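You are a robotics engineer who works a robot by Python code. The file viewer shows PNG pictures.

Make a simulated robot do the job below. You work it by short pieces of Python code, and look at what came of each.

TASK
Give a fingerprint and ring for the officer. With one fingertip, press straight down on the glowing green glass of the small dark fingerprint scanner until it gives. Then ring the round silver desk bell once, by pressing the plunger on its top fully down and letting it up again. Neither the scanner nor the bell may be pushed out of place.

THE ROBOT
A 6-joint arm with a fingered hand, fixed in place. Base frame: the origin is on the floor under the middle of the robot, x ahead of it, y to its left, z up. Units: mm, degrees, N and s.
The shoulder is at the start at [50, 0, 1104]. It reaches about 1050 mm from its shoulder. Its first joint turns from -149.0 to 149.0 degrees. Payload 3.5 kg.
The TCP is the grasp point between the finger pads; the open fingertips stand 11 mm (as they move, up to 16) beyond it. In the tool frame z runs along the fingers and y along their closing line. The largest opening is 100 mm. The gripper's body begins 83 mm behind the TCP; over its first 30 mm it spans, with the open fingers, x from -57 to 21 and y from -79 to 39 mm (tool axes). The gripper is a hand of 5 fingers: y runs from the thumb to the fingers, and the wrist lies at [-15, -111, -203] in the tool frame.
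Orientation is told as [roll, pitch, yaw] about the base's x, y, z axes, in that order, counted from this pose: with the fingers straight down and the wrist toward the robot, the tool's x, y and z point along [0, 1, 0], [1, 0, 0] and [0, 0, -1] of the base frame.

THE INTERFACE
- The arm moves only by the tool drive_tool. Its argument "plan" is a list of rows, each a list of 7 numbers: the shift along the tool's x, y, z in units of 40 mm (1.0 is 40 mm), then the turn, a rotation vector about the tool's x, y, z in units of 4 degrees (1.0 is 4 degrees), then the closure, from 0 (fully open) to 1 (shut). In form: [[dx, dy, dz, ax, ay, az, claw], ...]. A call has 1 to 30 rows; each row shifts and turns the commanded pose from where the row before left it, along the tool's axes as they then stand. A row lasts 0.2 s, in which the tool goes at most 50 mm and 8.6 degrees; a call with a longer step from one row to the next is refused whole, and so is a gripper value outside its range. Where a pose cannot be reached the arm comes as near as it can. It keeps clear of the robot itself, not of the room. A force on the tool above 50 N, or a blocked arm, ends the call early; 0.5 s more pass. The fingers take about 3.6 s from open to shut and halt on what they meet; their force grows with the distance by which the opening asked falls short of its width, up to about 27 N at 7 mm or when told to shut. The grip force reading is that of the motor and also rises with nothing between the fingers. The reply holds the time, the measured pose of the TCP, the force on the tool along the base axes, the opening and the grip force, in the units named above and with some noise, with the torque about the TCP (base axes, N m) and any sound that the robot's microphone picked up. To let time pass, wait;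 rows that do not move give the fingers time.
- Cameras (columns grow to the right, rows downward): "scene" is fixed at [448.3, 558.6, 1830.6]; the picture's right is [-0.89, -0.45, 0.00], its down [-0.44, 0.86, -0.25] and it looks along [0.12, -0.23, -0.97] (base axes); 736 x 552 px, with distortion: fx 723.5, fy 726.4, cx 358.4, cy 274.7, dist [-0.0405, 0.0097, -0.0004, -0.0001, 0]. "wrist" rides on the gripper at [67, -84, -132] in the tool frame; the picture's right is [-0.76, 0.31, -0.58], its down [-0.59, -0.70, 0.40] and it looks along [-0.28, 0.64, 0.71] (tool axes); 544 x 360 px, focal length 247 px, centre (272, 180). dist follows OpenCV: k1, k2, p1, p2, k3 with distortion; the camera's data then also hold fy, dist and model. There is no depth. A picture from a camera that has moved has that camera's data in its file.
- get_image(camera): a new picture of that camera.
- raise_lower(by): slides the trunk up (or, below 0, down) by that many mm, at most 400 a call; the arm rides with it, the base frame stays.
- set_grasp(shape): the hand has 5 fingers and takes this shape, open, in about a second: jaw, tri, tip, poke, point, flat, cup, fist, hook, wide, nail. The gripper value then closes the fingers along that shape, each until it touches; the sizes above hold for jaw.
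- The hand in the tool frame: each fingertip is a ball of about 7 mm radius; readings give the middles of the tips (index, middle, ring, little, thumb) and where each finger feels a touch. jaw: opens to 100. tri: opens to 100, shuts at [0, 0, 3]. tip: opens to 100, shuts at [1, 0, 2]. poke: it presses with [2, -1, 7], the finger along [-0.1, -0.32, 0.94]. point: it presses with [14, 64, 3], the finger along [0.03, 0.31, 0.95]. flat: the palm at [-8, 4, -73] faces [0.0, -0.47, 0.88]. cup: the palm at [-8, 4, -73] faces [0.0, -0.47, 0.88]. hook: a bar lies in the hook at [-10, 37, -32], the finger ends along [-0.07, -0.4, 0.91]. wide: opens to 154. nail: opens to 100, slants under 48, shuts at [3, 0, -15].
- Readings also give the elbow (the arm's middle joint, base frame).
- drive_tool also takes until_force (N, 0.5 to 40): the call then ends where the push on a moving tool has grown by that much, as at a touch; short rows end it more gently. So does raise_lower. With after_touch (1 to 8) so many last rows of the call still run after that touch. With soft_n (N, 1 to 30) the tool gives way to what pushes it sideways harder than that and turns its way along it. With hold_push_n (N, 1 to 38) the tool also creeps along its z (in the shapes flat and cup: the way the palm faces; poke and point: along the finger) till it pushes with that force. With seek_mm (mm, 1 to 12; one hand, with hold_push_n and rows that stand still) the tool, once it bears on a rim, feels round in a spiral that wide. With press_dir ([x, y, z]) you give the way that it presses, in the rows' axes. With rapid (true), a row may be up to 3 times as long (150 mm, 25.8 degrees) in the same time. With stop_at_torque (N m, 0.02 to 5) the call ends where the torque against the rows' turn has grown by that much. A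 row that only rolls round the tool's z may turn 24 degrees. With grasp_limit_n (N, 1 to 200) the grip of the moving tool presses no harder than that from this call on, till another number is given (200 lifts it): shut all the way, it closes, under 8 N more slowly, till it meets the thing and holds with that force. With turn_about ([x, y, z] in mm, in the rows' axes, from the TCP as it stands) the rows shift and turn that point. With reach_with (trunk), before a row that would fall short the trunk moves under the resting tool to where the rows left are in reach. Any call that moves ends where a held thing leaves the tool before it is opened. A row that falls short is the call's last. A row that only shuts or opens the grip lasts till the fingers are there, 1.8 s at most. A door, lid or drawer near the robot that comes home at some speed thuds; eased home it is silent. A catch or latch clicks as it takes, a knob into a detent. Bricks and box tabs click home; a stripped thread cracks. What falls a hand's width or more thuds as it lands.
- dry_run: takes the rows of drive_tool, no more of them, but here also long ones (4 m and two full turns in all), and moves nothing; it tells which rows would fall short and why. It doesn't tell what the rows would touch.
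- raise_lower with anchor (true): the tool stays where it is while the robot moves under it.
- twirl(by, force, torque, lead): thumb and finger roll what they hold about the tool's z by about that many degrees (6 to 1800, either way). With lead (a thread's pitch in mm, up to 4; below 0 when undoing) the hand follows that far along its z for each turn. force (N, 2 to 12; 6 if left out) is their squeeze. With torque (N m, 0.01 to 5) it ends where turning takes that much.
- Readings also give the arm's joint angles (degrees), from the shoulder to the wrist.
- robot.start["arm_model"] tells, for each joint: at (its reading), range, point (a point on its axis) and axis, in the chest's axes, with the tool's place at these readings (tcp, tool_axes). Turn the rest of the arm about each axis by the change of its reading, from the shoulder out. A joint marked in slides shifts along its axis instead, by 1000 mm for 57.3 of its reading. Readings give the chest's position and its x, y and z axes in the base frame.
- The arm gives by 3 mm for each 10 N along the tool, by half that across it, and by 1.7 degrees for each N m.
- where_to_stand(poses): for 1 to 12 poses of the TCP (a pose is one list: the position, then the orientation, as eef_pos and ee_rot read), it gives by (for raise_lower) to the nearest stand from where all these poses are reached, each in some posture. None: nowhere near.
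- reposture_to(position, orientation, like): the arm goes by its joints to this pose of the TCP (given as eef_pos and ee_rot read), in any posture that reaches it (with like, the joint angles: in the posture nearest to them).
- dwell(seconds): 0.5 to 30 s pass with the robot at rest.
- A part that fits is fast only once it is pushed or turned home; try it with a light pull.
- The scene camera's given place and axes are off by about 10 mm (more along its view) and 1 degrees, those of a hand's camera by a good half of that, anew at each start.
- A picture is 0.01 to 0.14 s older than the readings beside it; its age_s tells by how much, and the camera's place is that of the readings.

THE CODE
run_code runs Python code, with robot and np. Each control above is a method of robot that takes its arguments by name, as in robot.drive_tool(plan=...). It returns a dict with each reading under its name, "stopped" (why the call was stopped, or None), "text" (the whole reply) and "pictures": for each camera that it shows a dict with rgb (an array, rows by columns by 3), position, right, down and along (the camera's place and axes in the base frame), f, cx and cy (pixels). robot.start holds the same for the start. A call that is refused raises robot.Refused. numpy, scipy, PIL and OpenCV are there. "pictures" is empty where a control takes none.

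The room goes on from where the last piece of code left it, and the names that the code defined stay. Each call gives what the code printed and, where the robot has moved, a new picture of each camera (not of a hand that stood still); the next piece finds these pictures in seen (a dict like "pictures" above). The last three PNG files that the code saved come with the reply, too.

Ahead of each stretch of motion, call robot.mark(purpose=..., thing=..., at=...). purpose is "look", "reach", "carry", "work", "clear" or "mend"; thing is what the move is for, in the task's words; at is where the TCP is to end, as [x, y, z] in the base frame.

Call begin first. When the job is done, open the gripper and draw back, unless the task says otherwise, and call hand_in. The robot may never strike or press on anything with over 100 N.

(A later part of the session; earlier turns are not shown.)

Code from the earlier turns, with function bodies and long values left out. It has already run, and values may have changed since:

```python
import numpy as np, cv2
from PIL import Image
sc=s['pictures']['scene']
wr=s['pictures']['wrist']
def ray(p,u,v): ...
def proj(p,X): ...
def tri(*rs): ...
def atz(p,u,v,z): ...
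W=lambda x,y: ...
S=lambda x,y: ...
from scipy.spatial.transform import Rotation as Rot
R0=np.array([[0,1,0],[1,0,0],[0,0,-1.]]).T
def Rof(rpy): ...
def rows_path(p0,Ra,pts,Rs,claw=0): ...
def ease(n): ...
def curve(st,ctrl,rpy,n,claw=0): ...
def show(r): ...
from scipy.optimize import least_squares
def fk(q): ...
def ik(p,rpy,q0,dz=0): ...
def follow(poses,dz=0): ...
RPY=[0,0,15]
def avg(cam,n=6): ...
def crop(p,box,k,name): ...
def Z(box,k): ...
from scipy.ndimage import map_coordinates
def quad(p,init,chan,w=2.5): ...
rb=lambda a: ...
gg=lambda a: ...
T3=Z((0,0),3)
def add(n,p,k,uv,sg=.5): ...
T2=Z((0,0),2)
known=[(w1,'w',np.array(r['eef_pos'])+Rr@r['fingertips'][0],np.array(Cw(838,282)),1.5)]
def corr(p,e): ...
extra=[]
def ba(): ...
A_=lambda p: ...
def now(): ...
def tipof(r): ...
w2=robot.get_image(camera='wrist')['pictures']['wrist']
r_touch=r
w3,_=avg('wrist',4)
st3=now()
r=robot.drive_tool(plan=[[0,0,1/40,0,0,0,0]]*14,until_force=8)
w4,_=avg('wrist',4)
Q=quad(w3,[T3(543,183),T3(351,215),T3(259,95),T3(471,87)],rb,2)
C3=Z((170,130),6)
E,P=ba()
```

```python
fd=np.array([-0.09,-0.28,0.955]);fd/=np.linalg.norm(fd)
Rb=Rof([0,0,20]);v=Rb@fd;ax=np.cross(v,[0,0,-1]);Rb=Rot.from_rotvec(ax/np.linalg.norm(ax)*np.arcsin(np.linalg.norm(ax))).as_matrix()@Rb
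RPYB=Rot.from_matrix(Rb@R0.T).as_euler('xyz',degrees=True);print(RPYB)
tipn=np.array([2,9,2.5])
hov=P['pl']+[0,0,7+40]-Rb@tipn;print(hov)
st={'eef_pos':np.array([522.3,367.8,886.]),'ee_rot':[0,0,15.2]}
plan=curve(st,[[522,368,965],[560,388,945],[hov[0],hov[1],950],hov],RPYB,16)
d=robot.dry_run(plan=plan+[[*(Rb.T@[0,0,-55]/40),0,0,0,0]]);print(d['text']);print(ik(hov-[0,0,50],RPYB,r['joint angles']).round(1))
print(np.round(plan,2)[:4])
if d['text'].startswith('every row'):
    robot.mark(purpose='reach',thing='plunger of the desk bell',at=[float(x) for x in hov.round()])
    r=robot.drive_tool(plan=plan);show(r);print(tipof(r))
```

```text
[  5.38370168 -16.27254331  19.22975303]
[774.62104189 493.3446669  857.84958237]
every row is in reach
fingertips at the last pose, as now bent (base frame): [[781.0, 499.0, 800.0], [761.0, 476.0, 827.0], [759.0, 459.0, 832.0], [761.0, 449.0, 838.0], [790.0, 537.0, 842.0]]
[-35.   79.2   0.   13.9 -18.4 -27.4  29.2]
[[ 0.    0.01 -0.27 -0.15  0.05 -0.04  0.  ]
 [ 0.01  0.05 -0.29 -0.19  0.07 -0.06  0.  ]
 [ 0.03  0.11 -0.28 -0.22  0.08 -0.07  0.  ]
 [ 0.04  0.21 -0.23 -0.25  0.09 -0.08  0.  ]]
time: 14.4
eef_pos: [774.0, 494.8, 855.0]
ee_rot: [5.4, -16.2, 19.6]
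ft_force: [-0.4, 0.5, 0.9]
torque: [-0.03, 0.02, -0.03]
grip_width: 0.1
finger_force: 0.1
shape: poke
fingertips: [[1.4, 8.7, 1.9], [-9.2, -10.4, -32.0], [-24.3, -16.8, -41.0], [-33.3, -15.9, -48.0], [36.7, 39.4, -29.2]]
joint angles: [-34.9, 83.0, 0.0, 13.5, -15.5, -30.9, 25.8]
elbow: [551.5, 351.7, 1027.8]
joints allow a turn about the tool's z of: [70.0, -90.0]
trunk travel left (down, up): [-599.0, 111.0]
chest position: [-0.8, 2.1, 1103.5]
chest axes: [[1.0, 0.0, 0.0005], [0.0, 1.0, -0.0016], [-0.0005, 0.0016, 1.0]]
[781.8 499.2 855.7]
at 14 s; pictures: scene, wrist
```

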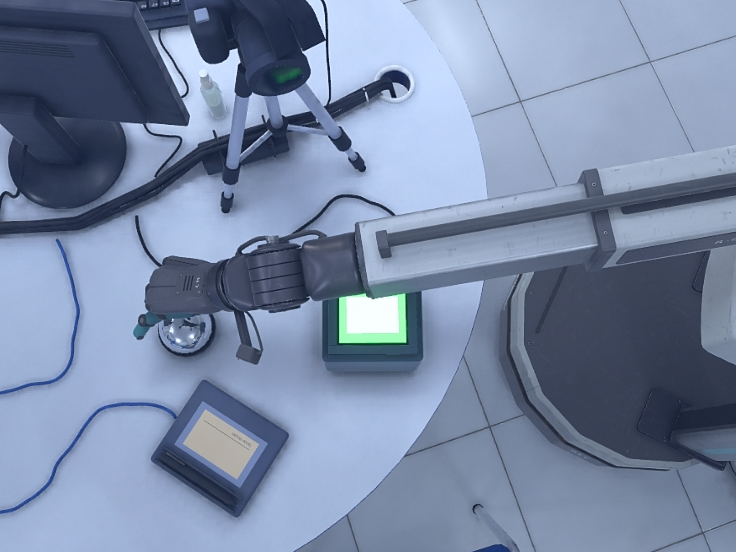

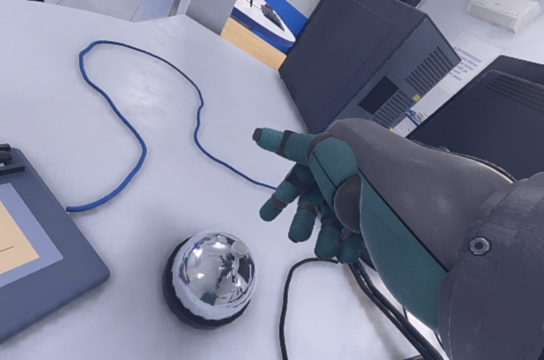

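```python
w5,_=avg('wrist',6);s5,_=avg('scene',6);st5=now();print(st5)
crop(w5,(155,185,305,335),7,'a.png');crop(s5,(120,270,230,365),10,'b.png');crop(w5,(210,195,290,275),13,'c.png')
c=corr(w5,E['w']);print(proj(c,P['pl']),proj(c,st5['eef_pos']+Rof(st5['ee_rot'])@r['fingertips'][0]))
print(robot.dry_run(plan=[[0,0,0,0,0,0,0]]).keys())
```

```text
{'eef_pos': array([774.5, 493.4, 855.7]), 'ee_rot': array([  5.56, -16.36,  19.52])}
[239.1397276  245.88538065] [268.93293506 216.0252385 ]
dict_keys(['stopped', 'text', 'every row is in reach', 'fingertips at the last pose, as now bent (base frame)', 'pictures'])
at 14 s; pictures: scene, wrist, a.png, b.png, c.png
```

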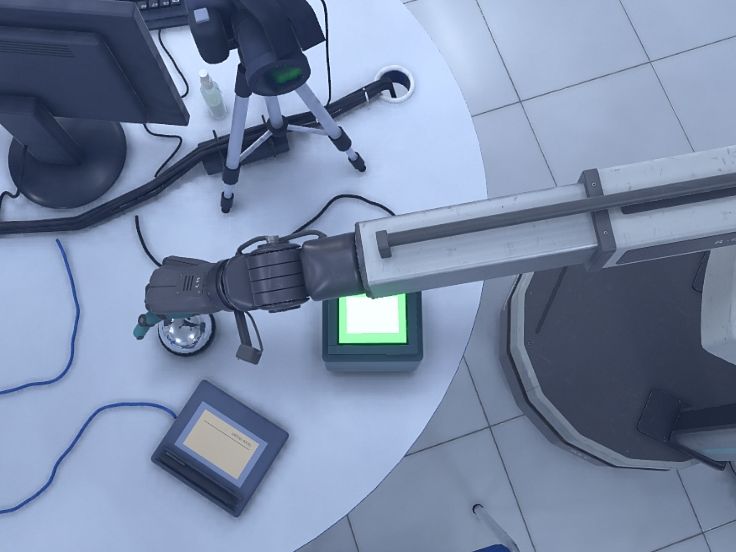

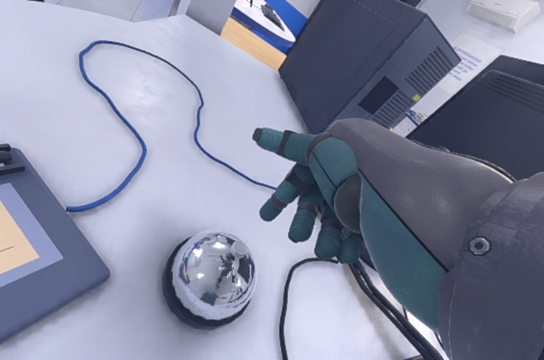

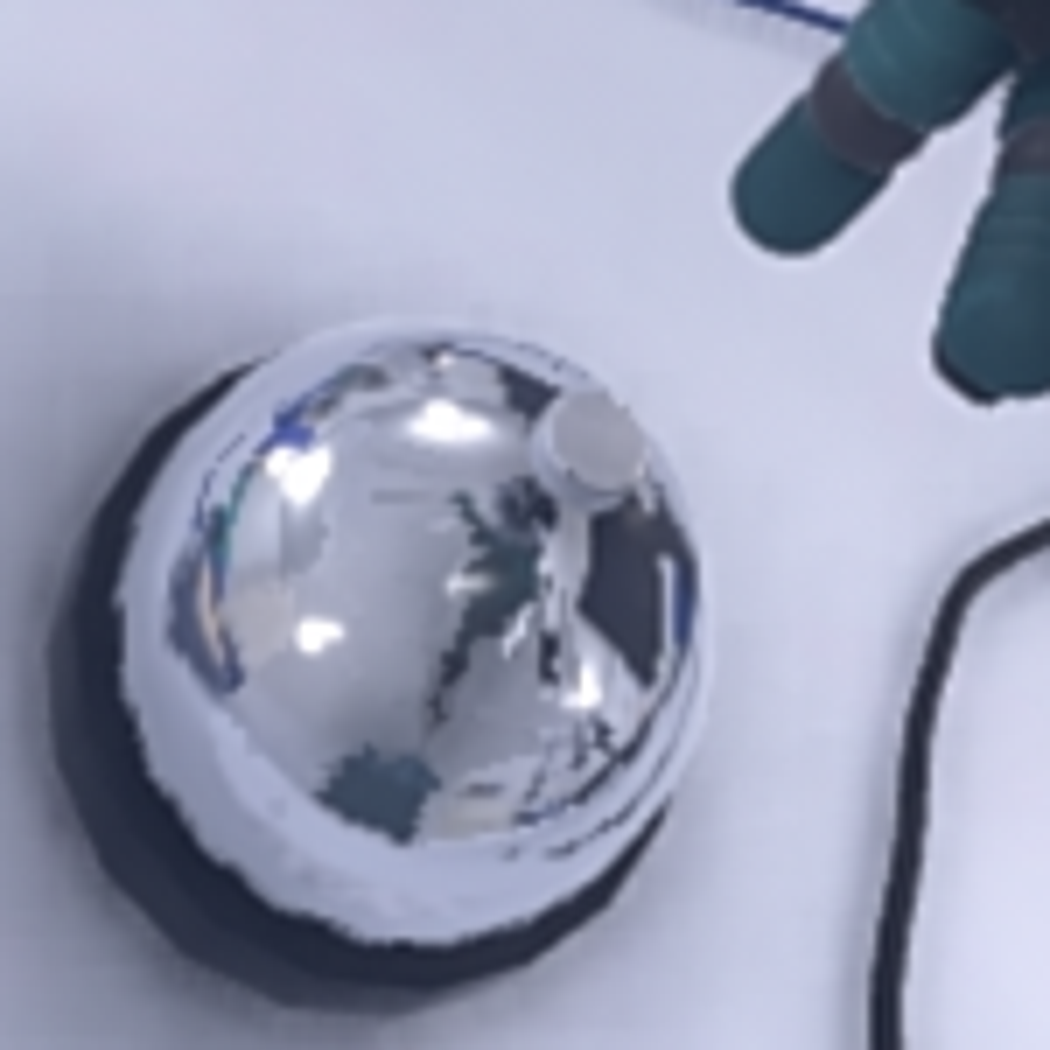

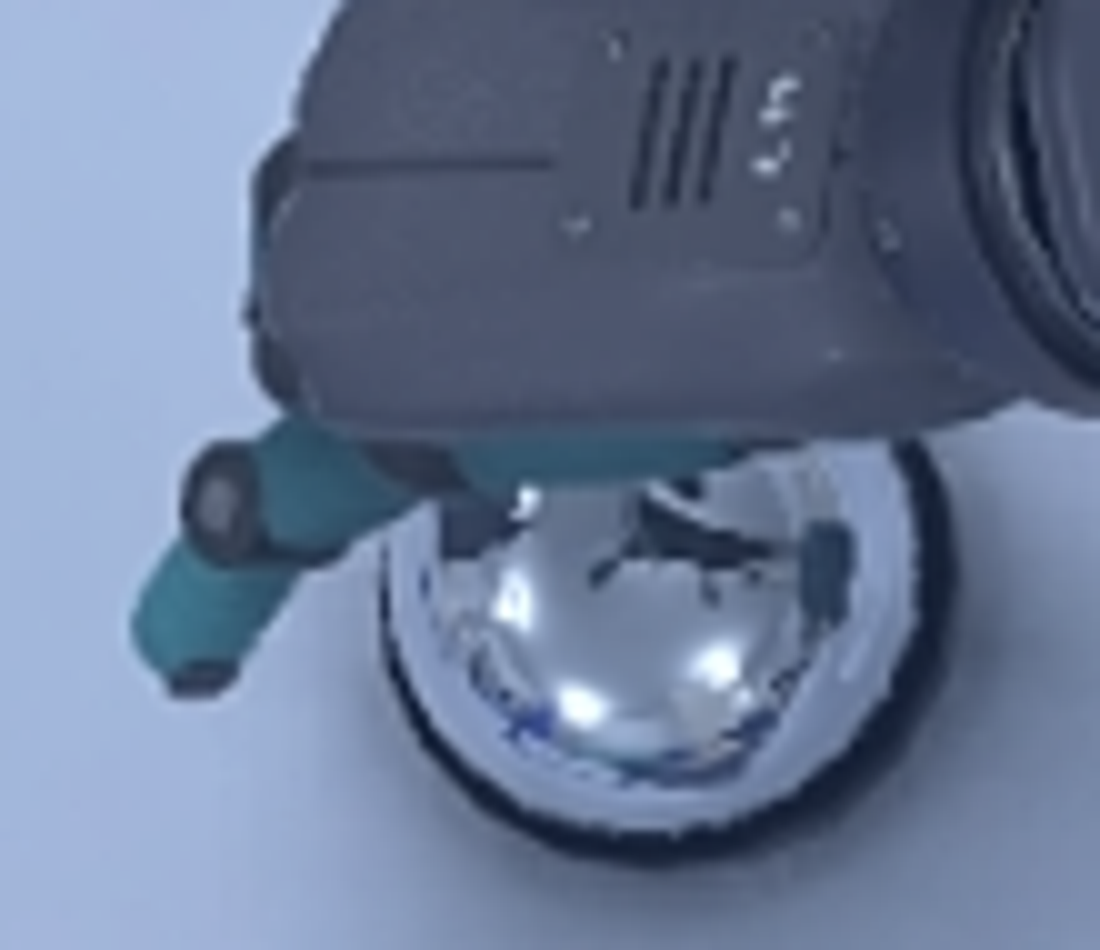

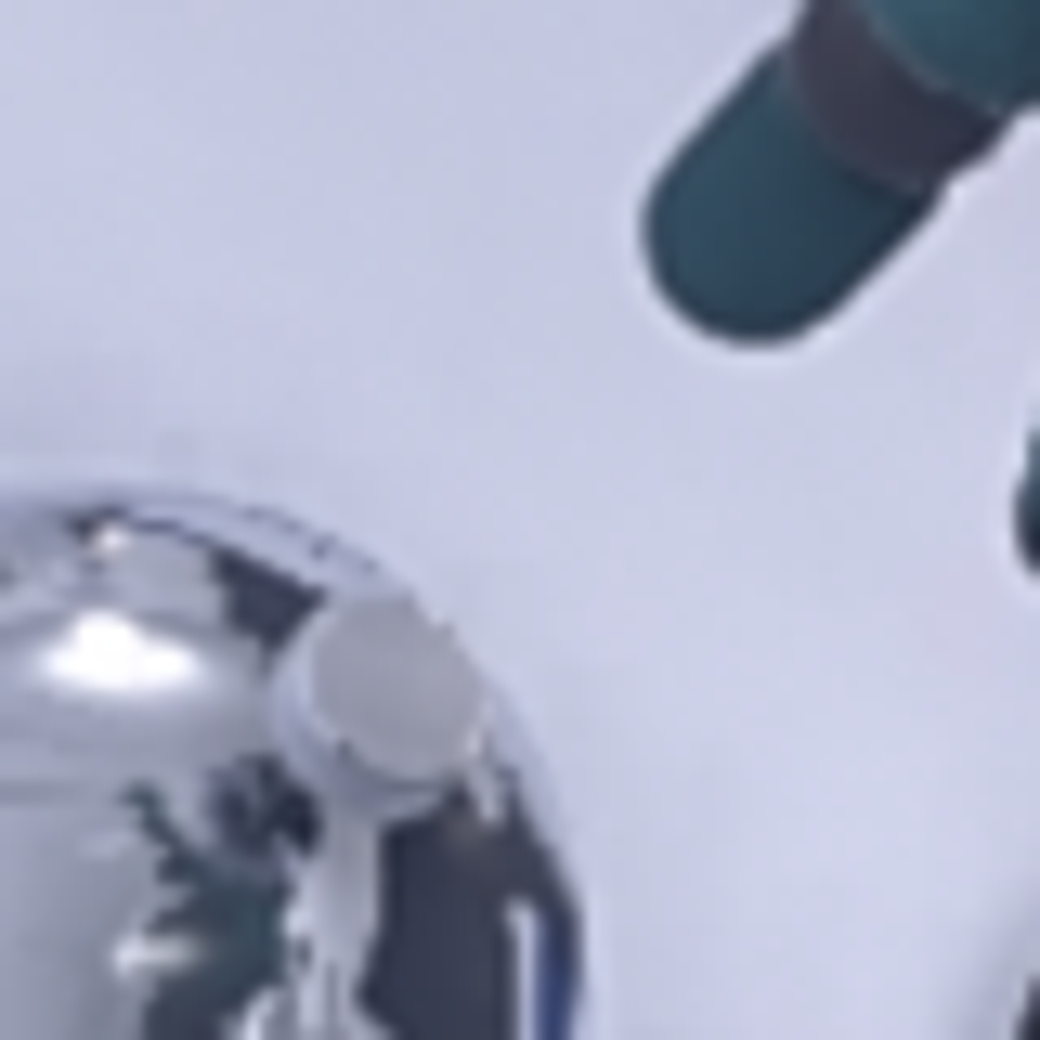

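```python
C5=Z((210,195),13)
add('pl',w5,'w',C5(396,682),.4)
known.append((w5,'w',st5['eef_pos']+Rof(st5['ee_rot'])@r['fingertips'][0],np.array(C5(755,232)),1.5))
known.append((w3,'w',st3['eef_pos']+Rof(st3['ee_rot'])@r_touch['fingertips'][0],np.array(C3(602,472)),1.5))
E,P=ba()
d=robot.dry_run(plan=[[0,0,0,0,0,0,0]]);print(d['text'])
c=corr(w5,E['w'])
X=st5['eef_pos']+Rof(st5['ee_rot'])@r['fingertips'][0]
o,dv=ray(c,*C5(755,232));Xv=o+dv*((X-o)@dv);print('tip read',X.round(1),'tip seen',Xv.round(1),np.linalg.norm(X-o))
for z in(807,811,815): print(atz(c,*C5(396,682),z))
# same without mount correction
o,dv=ray(w5,*C5(755,232));print('raw tip',(o+dv*((X-o)@dv)).round(1))
for z in(807,811,815): print(atz(w5,*C5(396,682),z))
```

```text
rms 0.45 max 2.2 [  1.86  -1.74  -4.35   0.16  -0.42   0.73   5.68   2.57 -10.93   0.43
  -0.23   1.12]
scr0 [694.9 588.5 766.1] [1.8 1.2 2.1]
scr1 [600.3 597.1 765.8] [1.7 1.2 2. ]
scr2 [605.6 654.9 766.3] [1.6 1.3 2. ]
scr3 [700.1 646.1 767.1] [1.8 1.3 2. ]
g0 [551.6 429.  874.3] [1.7 1.  1.8]
g1 [586.1 360.5 874.3] [1.7 1.  1.8]
g2 [504.7 319.9 874.2] [1.6 1.1 1.8]
g3 [470.6 388.3 874.3] [1.6 1.  1.8]
pl [781.8 496.  811.2] [2.2 0.9 2. ]
blue [1036.   464.8  759.5] [4.1 1.5 3.3]
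led0 [583.1 332.4 866. ] [2.  1.2 2.2]
led1 [565.4 323.5 866. ] [1.9 1.2 2.2]
led2 [547.6 314.6 866. ] [1.9 1.2 2.2]
led3 [529.7 305.7 866. ] [1.8 1.3 2.2]
tie [715.6  18.5 749.8] [4.8 6.  7.9]
blk [942.3 375.5 759.3] [3.7 1.5 3.4]
every row is in reach
fingertips at the last pose, as now bent (base frame): [[783.0, 498.0, 856.0], [761.0, 476.0, 882.0], [759.0, 459.0, 887.0], [761.0, 449.0, 893.0], [790.0, 536.0, 897.0]]
tip read [782.3 497.8 856.5] tip seen [782.6 499.  856.9] 184.5113911149795
[785.5 495.9 807. ]
[781.9 495.9 811. ]
[778.3 496.  815. ]
raw tip [781.9 503.8 855.9]
[786.4 499.9 807. ]
[782.7 500.  811. ]
[779.1 500.1 815. ]
at 14 s; pictures: scene, wrist
```

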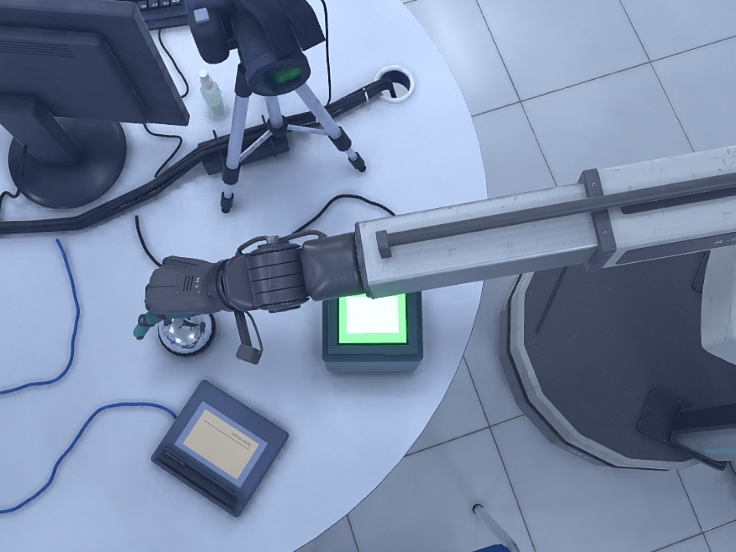

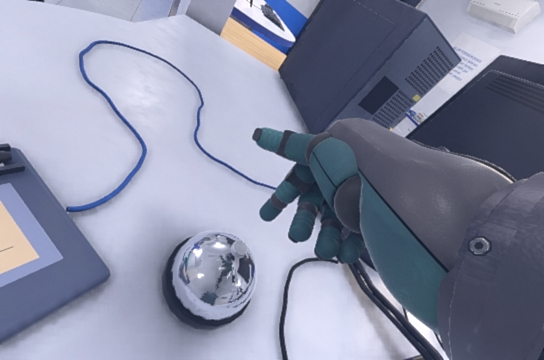

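```python
def rel(d,n,smooth=True):
    t=np.diff(np.r_[0,ease(n)]) if smooth else np.ones(n)/n
    return [[*map(float,Rb.T@np.array(d,float)*k/40),0,0,0,0] for k in t]
dd=np.array([-0.7,-2.8,-31.])
robot.mark(purpose='reach',thing='plunger of the desk bell',at=[float(x) for x in (st5['eef_pos']+dd).round()])
r=robot.drive_tool(plan=rel(dd,5));show(r);print(tipof(r))
w6,_=avg('wrist',6);st6=now();print(st6)
crop(w6,(225,180,305,260),13,'c.png')
c=corr(w6,E['w']);print(proj(c,P['pl']))
```

```text
time: 15.9
eef_pos: [774.9, 491.1, 824.8]
ee_rot: [5.4, -16.2, 19.6]
ft_force: [-0.4, -0.3, 0.0]
torque: [-0.02, 0.03, 0.0]
grip_width: 0.1
finger_force: 0.1
shape: poke
fingertips: [[1.0, 11.4, 2.3], [-9.2, -10.4, -32.0], [-24.3, -16.8, -41.0], [-33.3, -15.9, -48.0], [36.7, 39.4, -29.2]]
joint angles: [-34.7, 80.6, 0.0, 13.7, -16.4, -28.5, 26.8]
elbow: [553.6, 345.2, 1003.2]
joints allow a turn about the tool's z of: [70.0, -10.0]
trunk travel left (down, up): [-599.0, 111.0]
chest position: [-0.8, 2.1, 1103.4]
chest axes: [[1.0, 0.0, 0.0005], [0.0, 1.0, -0.0016], [-0.0005, 0.0016, 1.0]]
[785.4 496.1 825.9]
{'eef_pos': array([772.4, 491.6, 826. ]), 'ee_rot': array([  5.51, -16.31,  19.46])}
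[258.11750387 224.53445549]
at 16 s; pictures: scene, wrist, c.png
```

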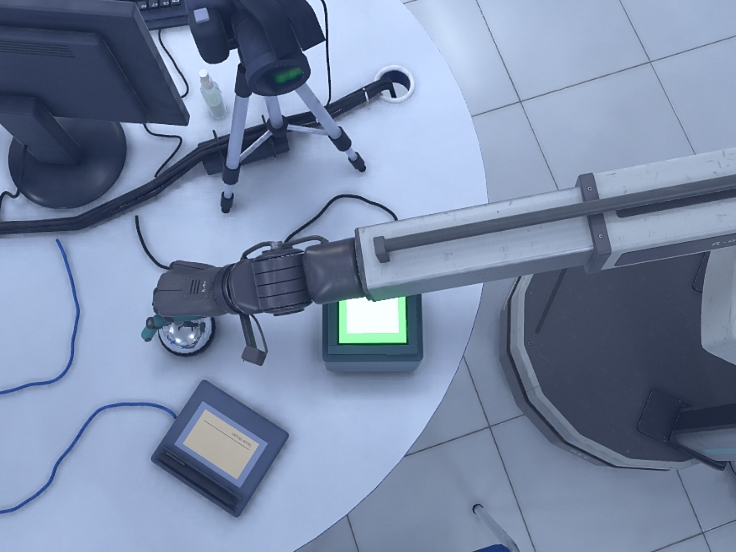

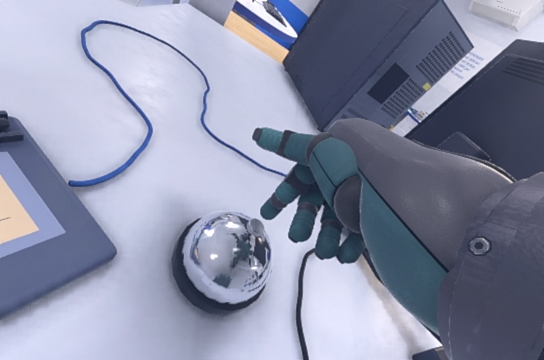

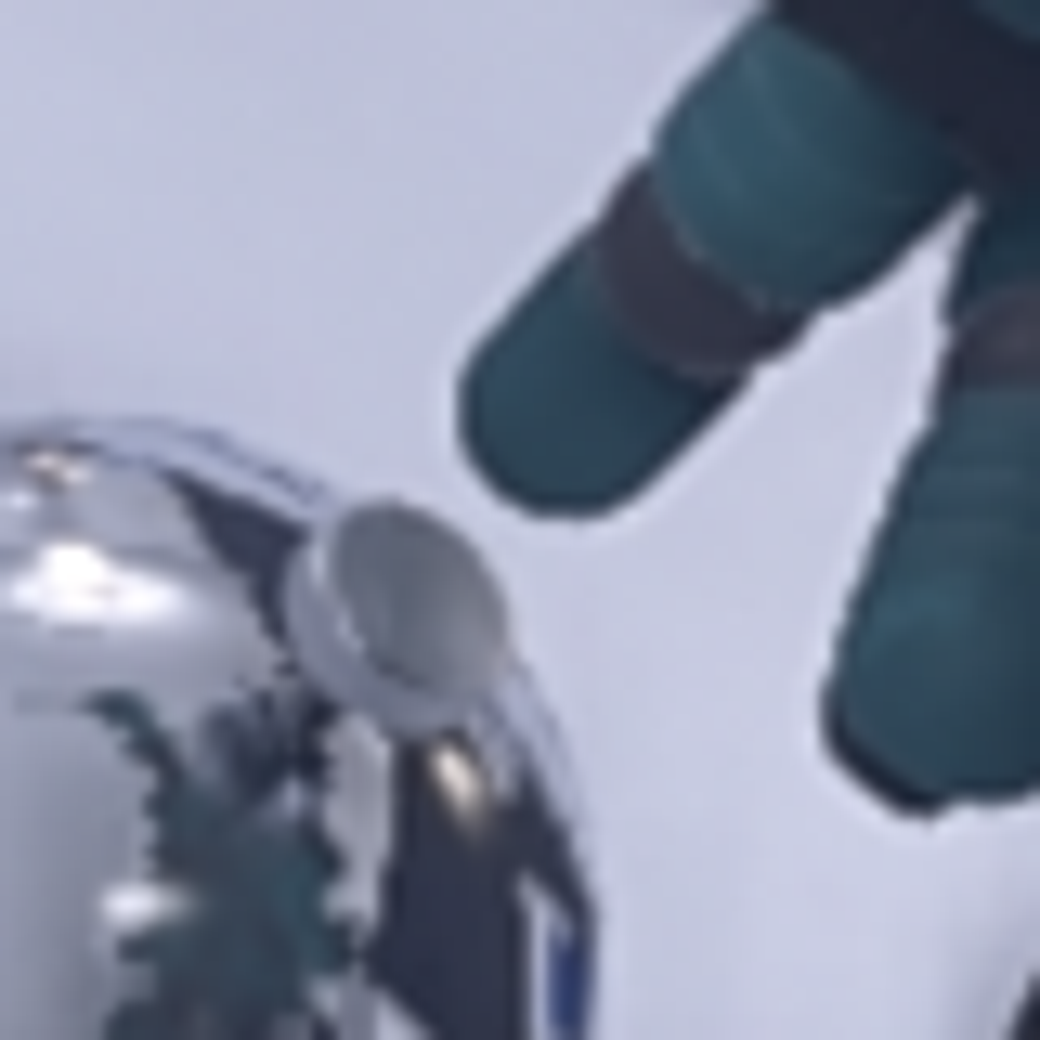

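```python
C6=Z((225,180),13)
X=st6['eef_pos']+Rof(st6['ee_rot'])@r['fingertips'][0]
o,dv=ray(c,*C6(572,405));Xv=o+dv*((X-o)@dv);print('tip read',X.round(1),'tip seen',Xv.round(1))
for z in(807,811,815): print(atz(c,*C6(417,600),z))
add('pl',w6,'w',C6(417,600),.6);E,P=ba()
for i in range(5): print(now())
```

```text
tip read [782.9 496.6 827.1] tip seen [782.9 497.6 827.1]
[784.3 496.3 807. ]
[779.8 496.3 811. ]
[775.4 496.3 815. ]
rms 0.49 max 2.2 [  2.26  -1.59  -4.56   0.17  -0.46   0.69   5.77   2.51 -10.37   0.42
  -0.27   1.08]
scr0 [695.4 588.8 765.2] [2.  1.2 2.3]
scr1 [600.7 597.2 765. ] [1.8 1.2 2.2]
scr2 [605.9 655.1 765.5] [1.7 1.3 2.1]
scr3 [700.6 646.4 766.2] [1.9 1.3 2.2]
g0 [551.9 429.  873.9] [1.8 1.  2. ]
g1 [586.4 360.5 873.9] [1.9 1.  2. ]
g2 [505.1 319.9 873.8] [1.8 1.1 2. ]
g3 [470.9 388.3 873.9] [1.7 1.  2. ]
pl [782.7 496.2 809.9] [2.4 0.9 2.2]
blue [1037.3  465.2  758.2] [4.2 1.5 3.4]
led0 [583.6 332.4 865.5] [2.1 1.3 2.4]
led1 [565.9 323.4 865.5] [2.1 1.3 2.4]
led2 [548.1 314.6 865.5] [2.  1.3 2.4]
led3 [530.2 305.6 865.5] [2.  1.3 2.4]
tie [716.6  18.  748.9] [4.9 6.1 8.1]
blk [943.5 375.7 758.2] [3.9 1.6 3.6]
{'eef_pos': array([772.4, 491.6, 826. ]), 'ee_rot': array([  5.51, -16.31,  19.46])}
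{'eef_pos': array([772.4, 491.6, 826. ]), 'ee_rot': array([  5.51, -16.31,  19.46])}
{'eef_pos': array([772.4, 491.6, 826. ]), 'ee_rot': array([  5.51, -16.31,  19.46])}
{'eef_pos': array([772.4, 491.6, 826. ]), 'ee_rot': array([  5.51, -16.31,  19.46])}
{'eef_pos': array([772.4, 491.6, 826. ]), 'ee_rot': array([  5.51, -16.31,  19.46])}
at 16 s; pictures: none, as the robot has not moved
```

```python
robot.mark(purpose='work',thing='plunger of the desk bell',at=[772,490,809])
r=robot.drive_tool(plan=rel([-1,-.8,-7.5],3,False)+rel([0,0,-19.5],13,False),until_force=9);show(r);print(tipof(r))
r_press=r
w7=robot.get_image(camera='wrist')['pictures']['wrist']
if 'heard' in r['text']:
    robot.mark(purpose='clear',thing='plunger of the desk bell',at=[700,490,960])
    st={'eef_pos':np.array(r['eef_pos']),'ee_rot':RPYB};p=st['eef_pos']
    r=robot.drive_tool(plan=curve(st,[p+[0,0,60],p+[0,0,120],[700,490,960]],RPYB,8));show(r)
crop(w7,(225,180,305,260),13,'c.png')
```

```text
time: 18.6
eef_pos: [773.7, 490.0, 811.7]
ee_rot: [5.5, -16.6, 19.6]
ft_force: [0.5, 2.1, 2.0]
torque: [0.0, 0.05, -0.01]
grip_width: 0.1
finger_force: 0.1
shape: poke
fingertips: [[7.5, -6.8, -3.0], [-9.2, -10.4, -32.0], [-24.3, -16.8, -41.0], [-33.3, -15.9, -48.0], [39.7, 36.8, -29.3]]
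touch: [[6.8, -7.1, 2.4], -, -, -, -]
joint angles: [-34.6, 79.5, 0.0, 13.7, -17.2, -27.1, 27.7]
elbow: [551.2, 344.6, 993.2]
joints allow a turn about the tool's z of: [70.0, 0.0]
trunk travel left (down, up): [-599.0, 111.0]
chest position: [-1.0, 2.0, 1103.4]
chest axes: [[1.0, 0.0001, 0.0007], [-0.0001, 1.0, -0.0016], [-0.0007, 0.0016, 1.0]]
heard: click
stopped in row 11: the force on the tool changed by as much as was asked; the commanded pose now lies on the row's line, as far along as the tool got
[764.2 494.2 813.3]
time: 20.7
eef_pos: [699.6, 490.2, 959.5]
ee_rot: [5.3, -16.3, 19.6]
ft_force: [-0.5, -0.6, -0.5]
torque: [0.01, -0.01, 0.01]
grip_width: 0.1
finger_force: 0.1
shape: poke
fingertips: [[1.7, 7.4, 1.5], [-9.2, -10.4, -32.0], [-24.3, -16.8, -41.0], [-33.3, -15.9, -48.0], [38.6, 37.8, -29.4]]
joint angles: [-38.4, 91.6, 0.0, 9.7, -17.0, -40.1, 27.7]
elbow: [482.4, 338.4, 1121.8]
joints allow a turn about the tool's z of: [110.0, -130.0]
trunk travel left (down, up): [-599.0, 111.0]
chest position: [-1.0, 2.1, 1103.4]
chest axes: [[1.0, 0.0, 0.0007], [0.0001, 1.0, -0.0016], [-0.0007, 0.0016, 1.0]]
at 21 s; pictures: scene, wrist, c.png
```

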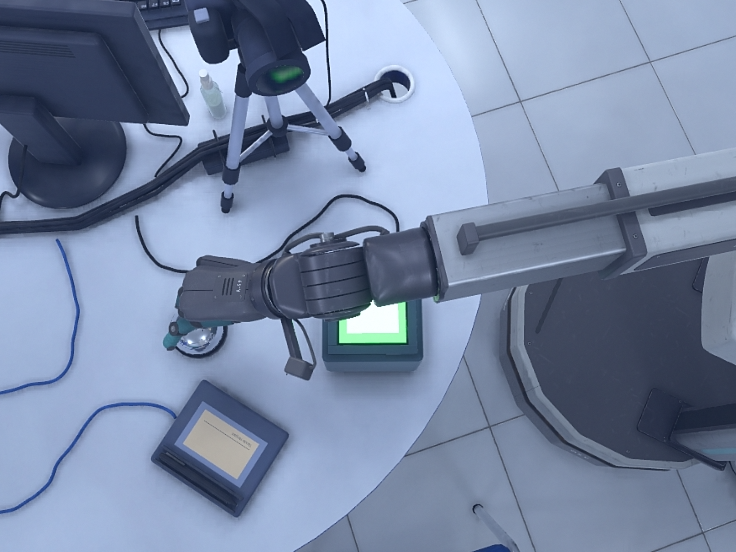

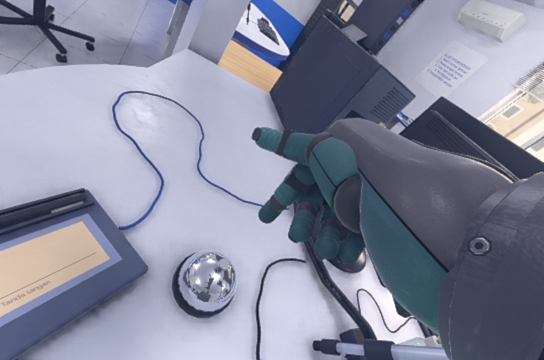

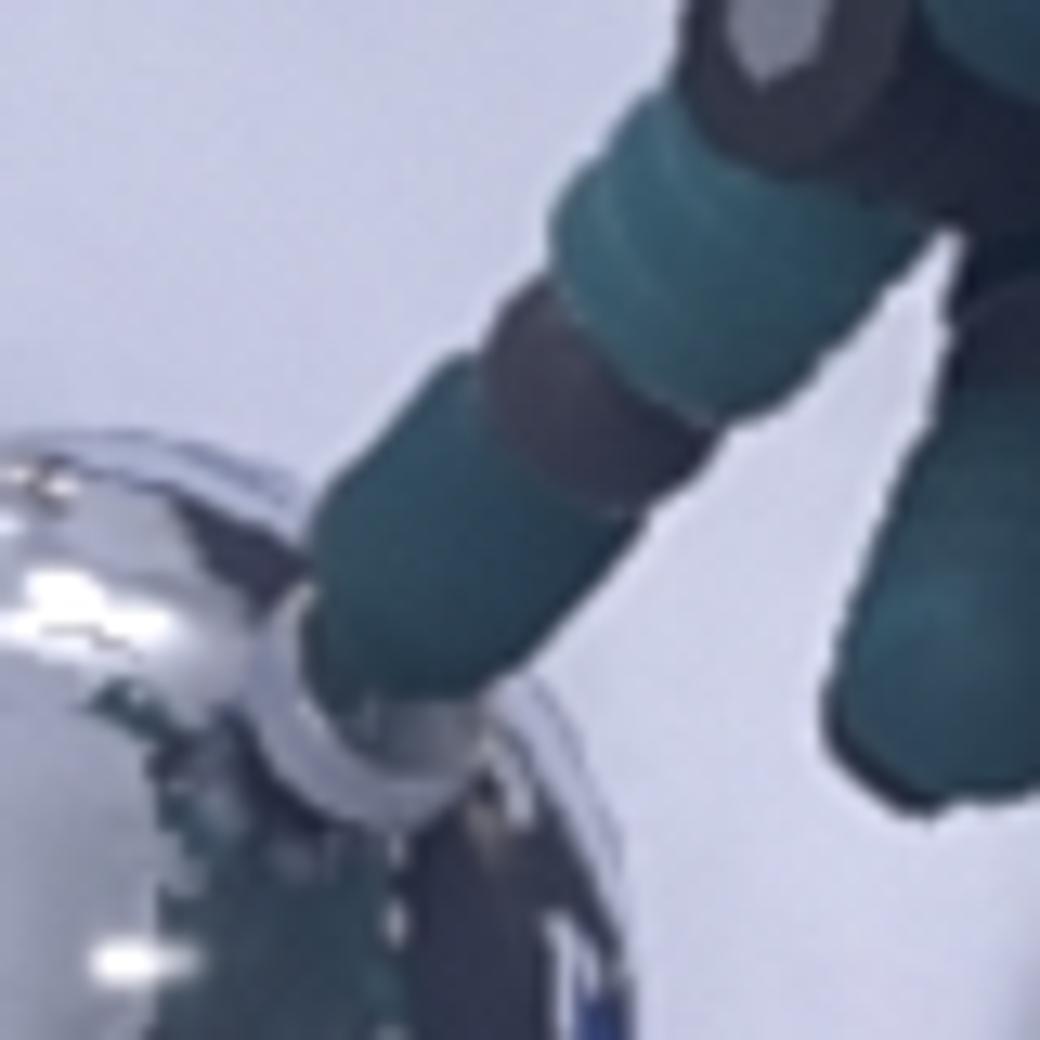

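```python
w8,_=avg('wrist',6);s8,_=avg('scene',6);st8=now();print(st8)
def rimfit(p,c0,r0,angs,w=3):
    im=p['rgb'].astype(float).mean(2);pts=[]
    for a in np.radians(angs):
        o=np.linspace(r0-w,r0+w,61);v=map_coordinates(im,[c0[1]+o*np.sin(a),c0[0]+o*np.cos(a)],order=1)
        gr=np.clip(np.diff(v),0,None)**3;rr=(o[1:]+o[:-1])/2@gr/gr.sum();pts.append((c0[0]+rr*np.cos(a),c0[1]+rr*np.sin(a)))
    return pts
def circ(X,R=None):
    X=np.array(X)[:,:2];o=least_squares(lambda x:np.linalg.norm(X-x[:2],axis=1)-(R or x[2]),np.r_[X.mean(0)+[10,-10],42],loss='soft_l1',f_scale=.3);return o.x.round(1),np.std(o.fun).round(2)
cs=corr(sc,E['s'])
b0=circ([atz(cs,*u,760) for u in rimfit(sc,(186.3,327.6),29,np.arange(-90,180,5))]);print(b0)
b0b=circ([atz(cs,*u,760) for u in rimfit(sc,(186.3,327.6),29,np.arange(5,130,4))],b0[0][2]);print(b0b)
b1=circ([atz(cs,*u,760) for u in rimfit(s8,(199,330),29,np.arange(5,130,4))],b0[0][2]);print(b1)
a=np.hstack([sc['rgb'][285:375,145:245],s8['rgb'][285:375,145:245]]);Image.fromarray(a).resize((1600,720),Image.BICUBIC).save('a.png')
crop(w8,(160,235,255,330),11,'b.png')
Image.fromarray(w7['rgb']).resize((1632,1080),Image.LANCZOS).save('c.png')
```

```text
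{'eef_pos': array([698.3, 489.4, 960.7]), 'ee_rot': array([  5.37, -16.43,  19.56])}
(array([780.9, 496.1,  44. ]), np.float64(0.61))
(array([780.2, 495.4,  42. ]), np.float64(0.37))
(array([763.4, 489.4,  42. ]), np.float64(0.4))
at 21 s; pictures: a.png, b.png, c.png
```

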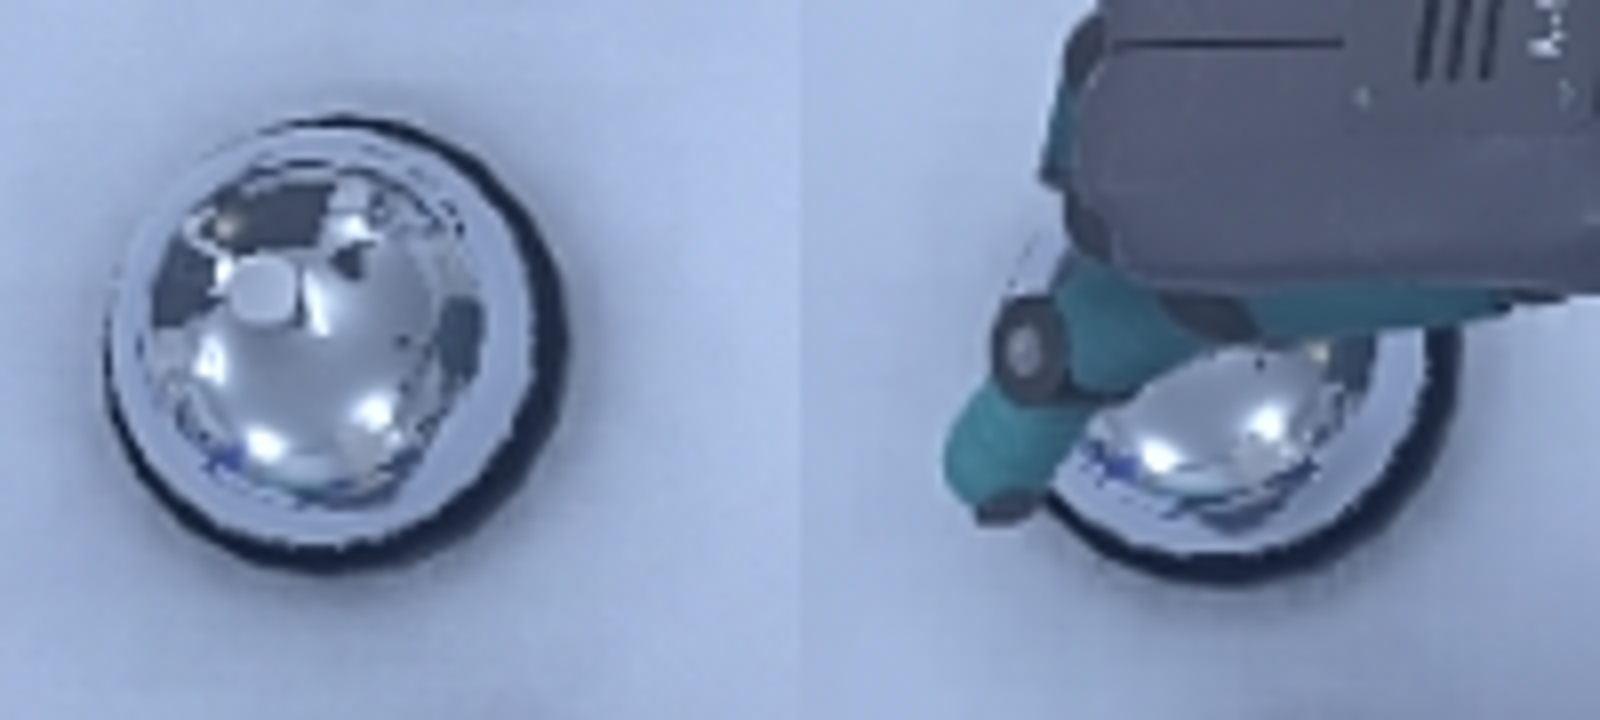

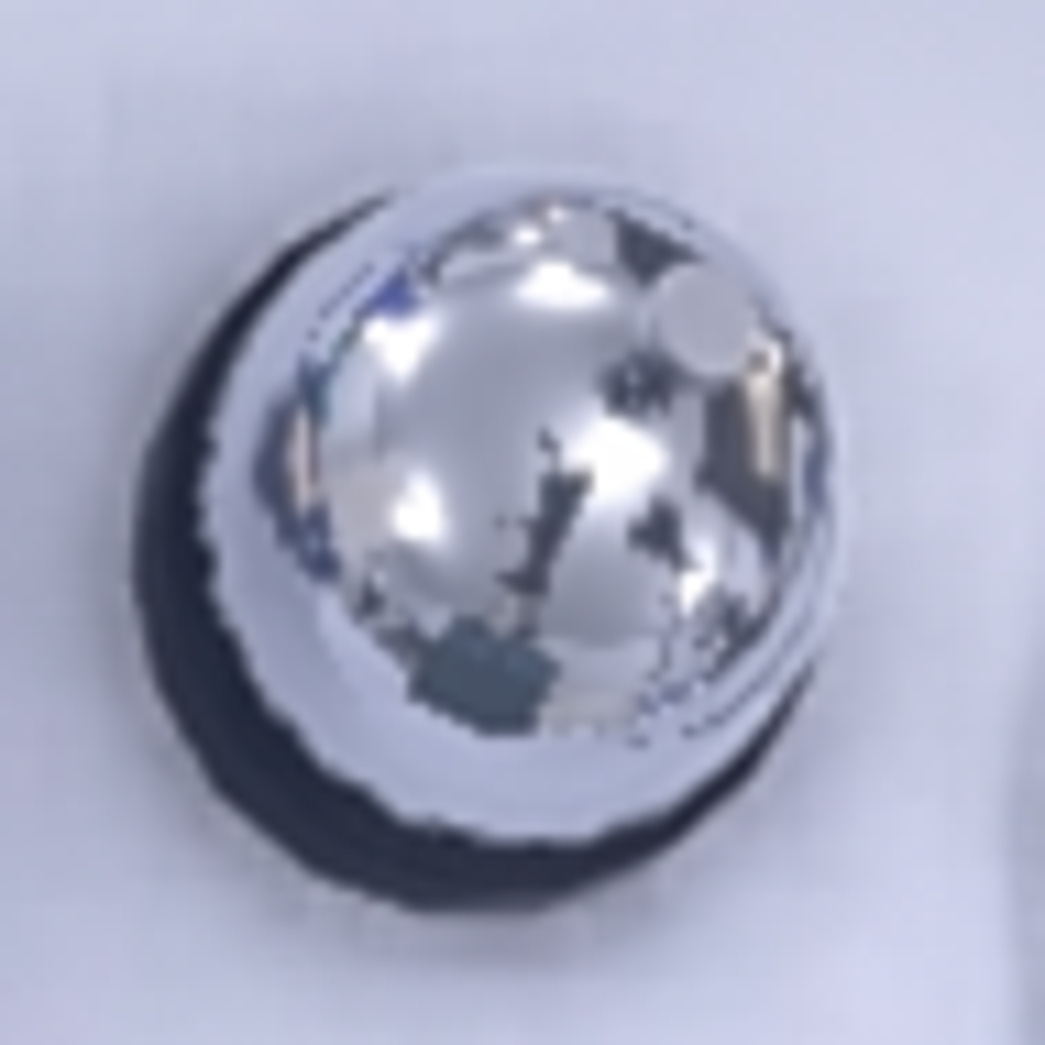

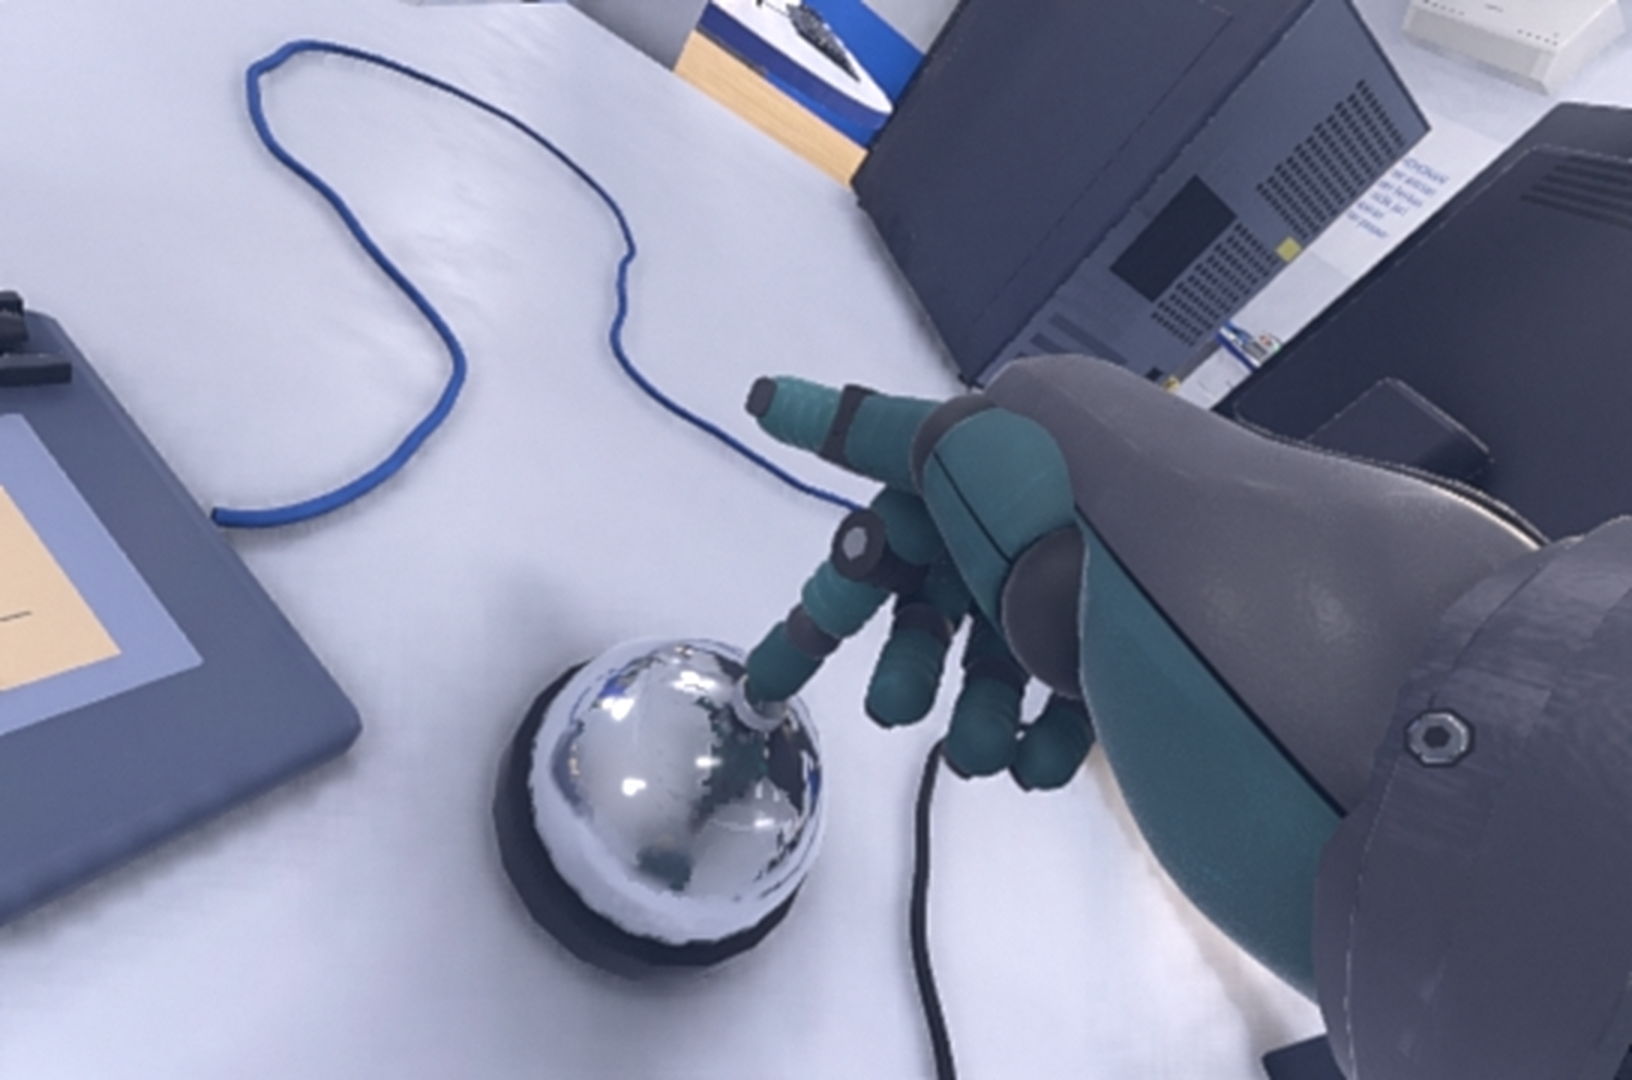

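```python
def overlay(p,k,cen,rings,box,sc_,name):
    c=corr(p,E[k]);im=np.array(Image.fromarray(p['rgb']).crop(box).resize(((box[2]-box[0])*sc_,(box[3]-box[1])*sc_),Image.BICUBIC))
    for R_,z,col in rings:
        for a in np.radians(np.arange(0,360,6)):
            u=proj(c,[cen[0]+R_*np.cos(a),cen[1]+R_*np.sin(a),z]);cv2.circle(im,tuple(int(x) for x in (u+.5-box[:2])*sc_),2,col,-1)
    Image.fromarray(im).save(name)
rings=[(43,755,(255,0,0)),(43,764,(0,255,0)),(39,767,(255,255,0)),(6.5,810,(255,0,255))]
overlay(w6,'w',[781,496.3],rings,(160,200,285,325),8,'a.png')
overlay(w3,'w',P['pl'],rings,(220,60,290,125),14,'b.png')
overlay(w8,'w',[781-16.8,496.3-6],rings,(160,235,255,330),10,'c.png')
print(atz(corr(w8,E['w']),*Z((160,235),11)(706,320),810))
```

```text
[764.5 491.  810. ]
at 21 s; pictures: a.png, b.png, c.png
```

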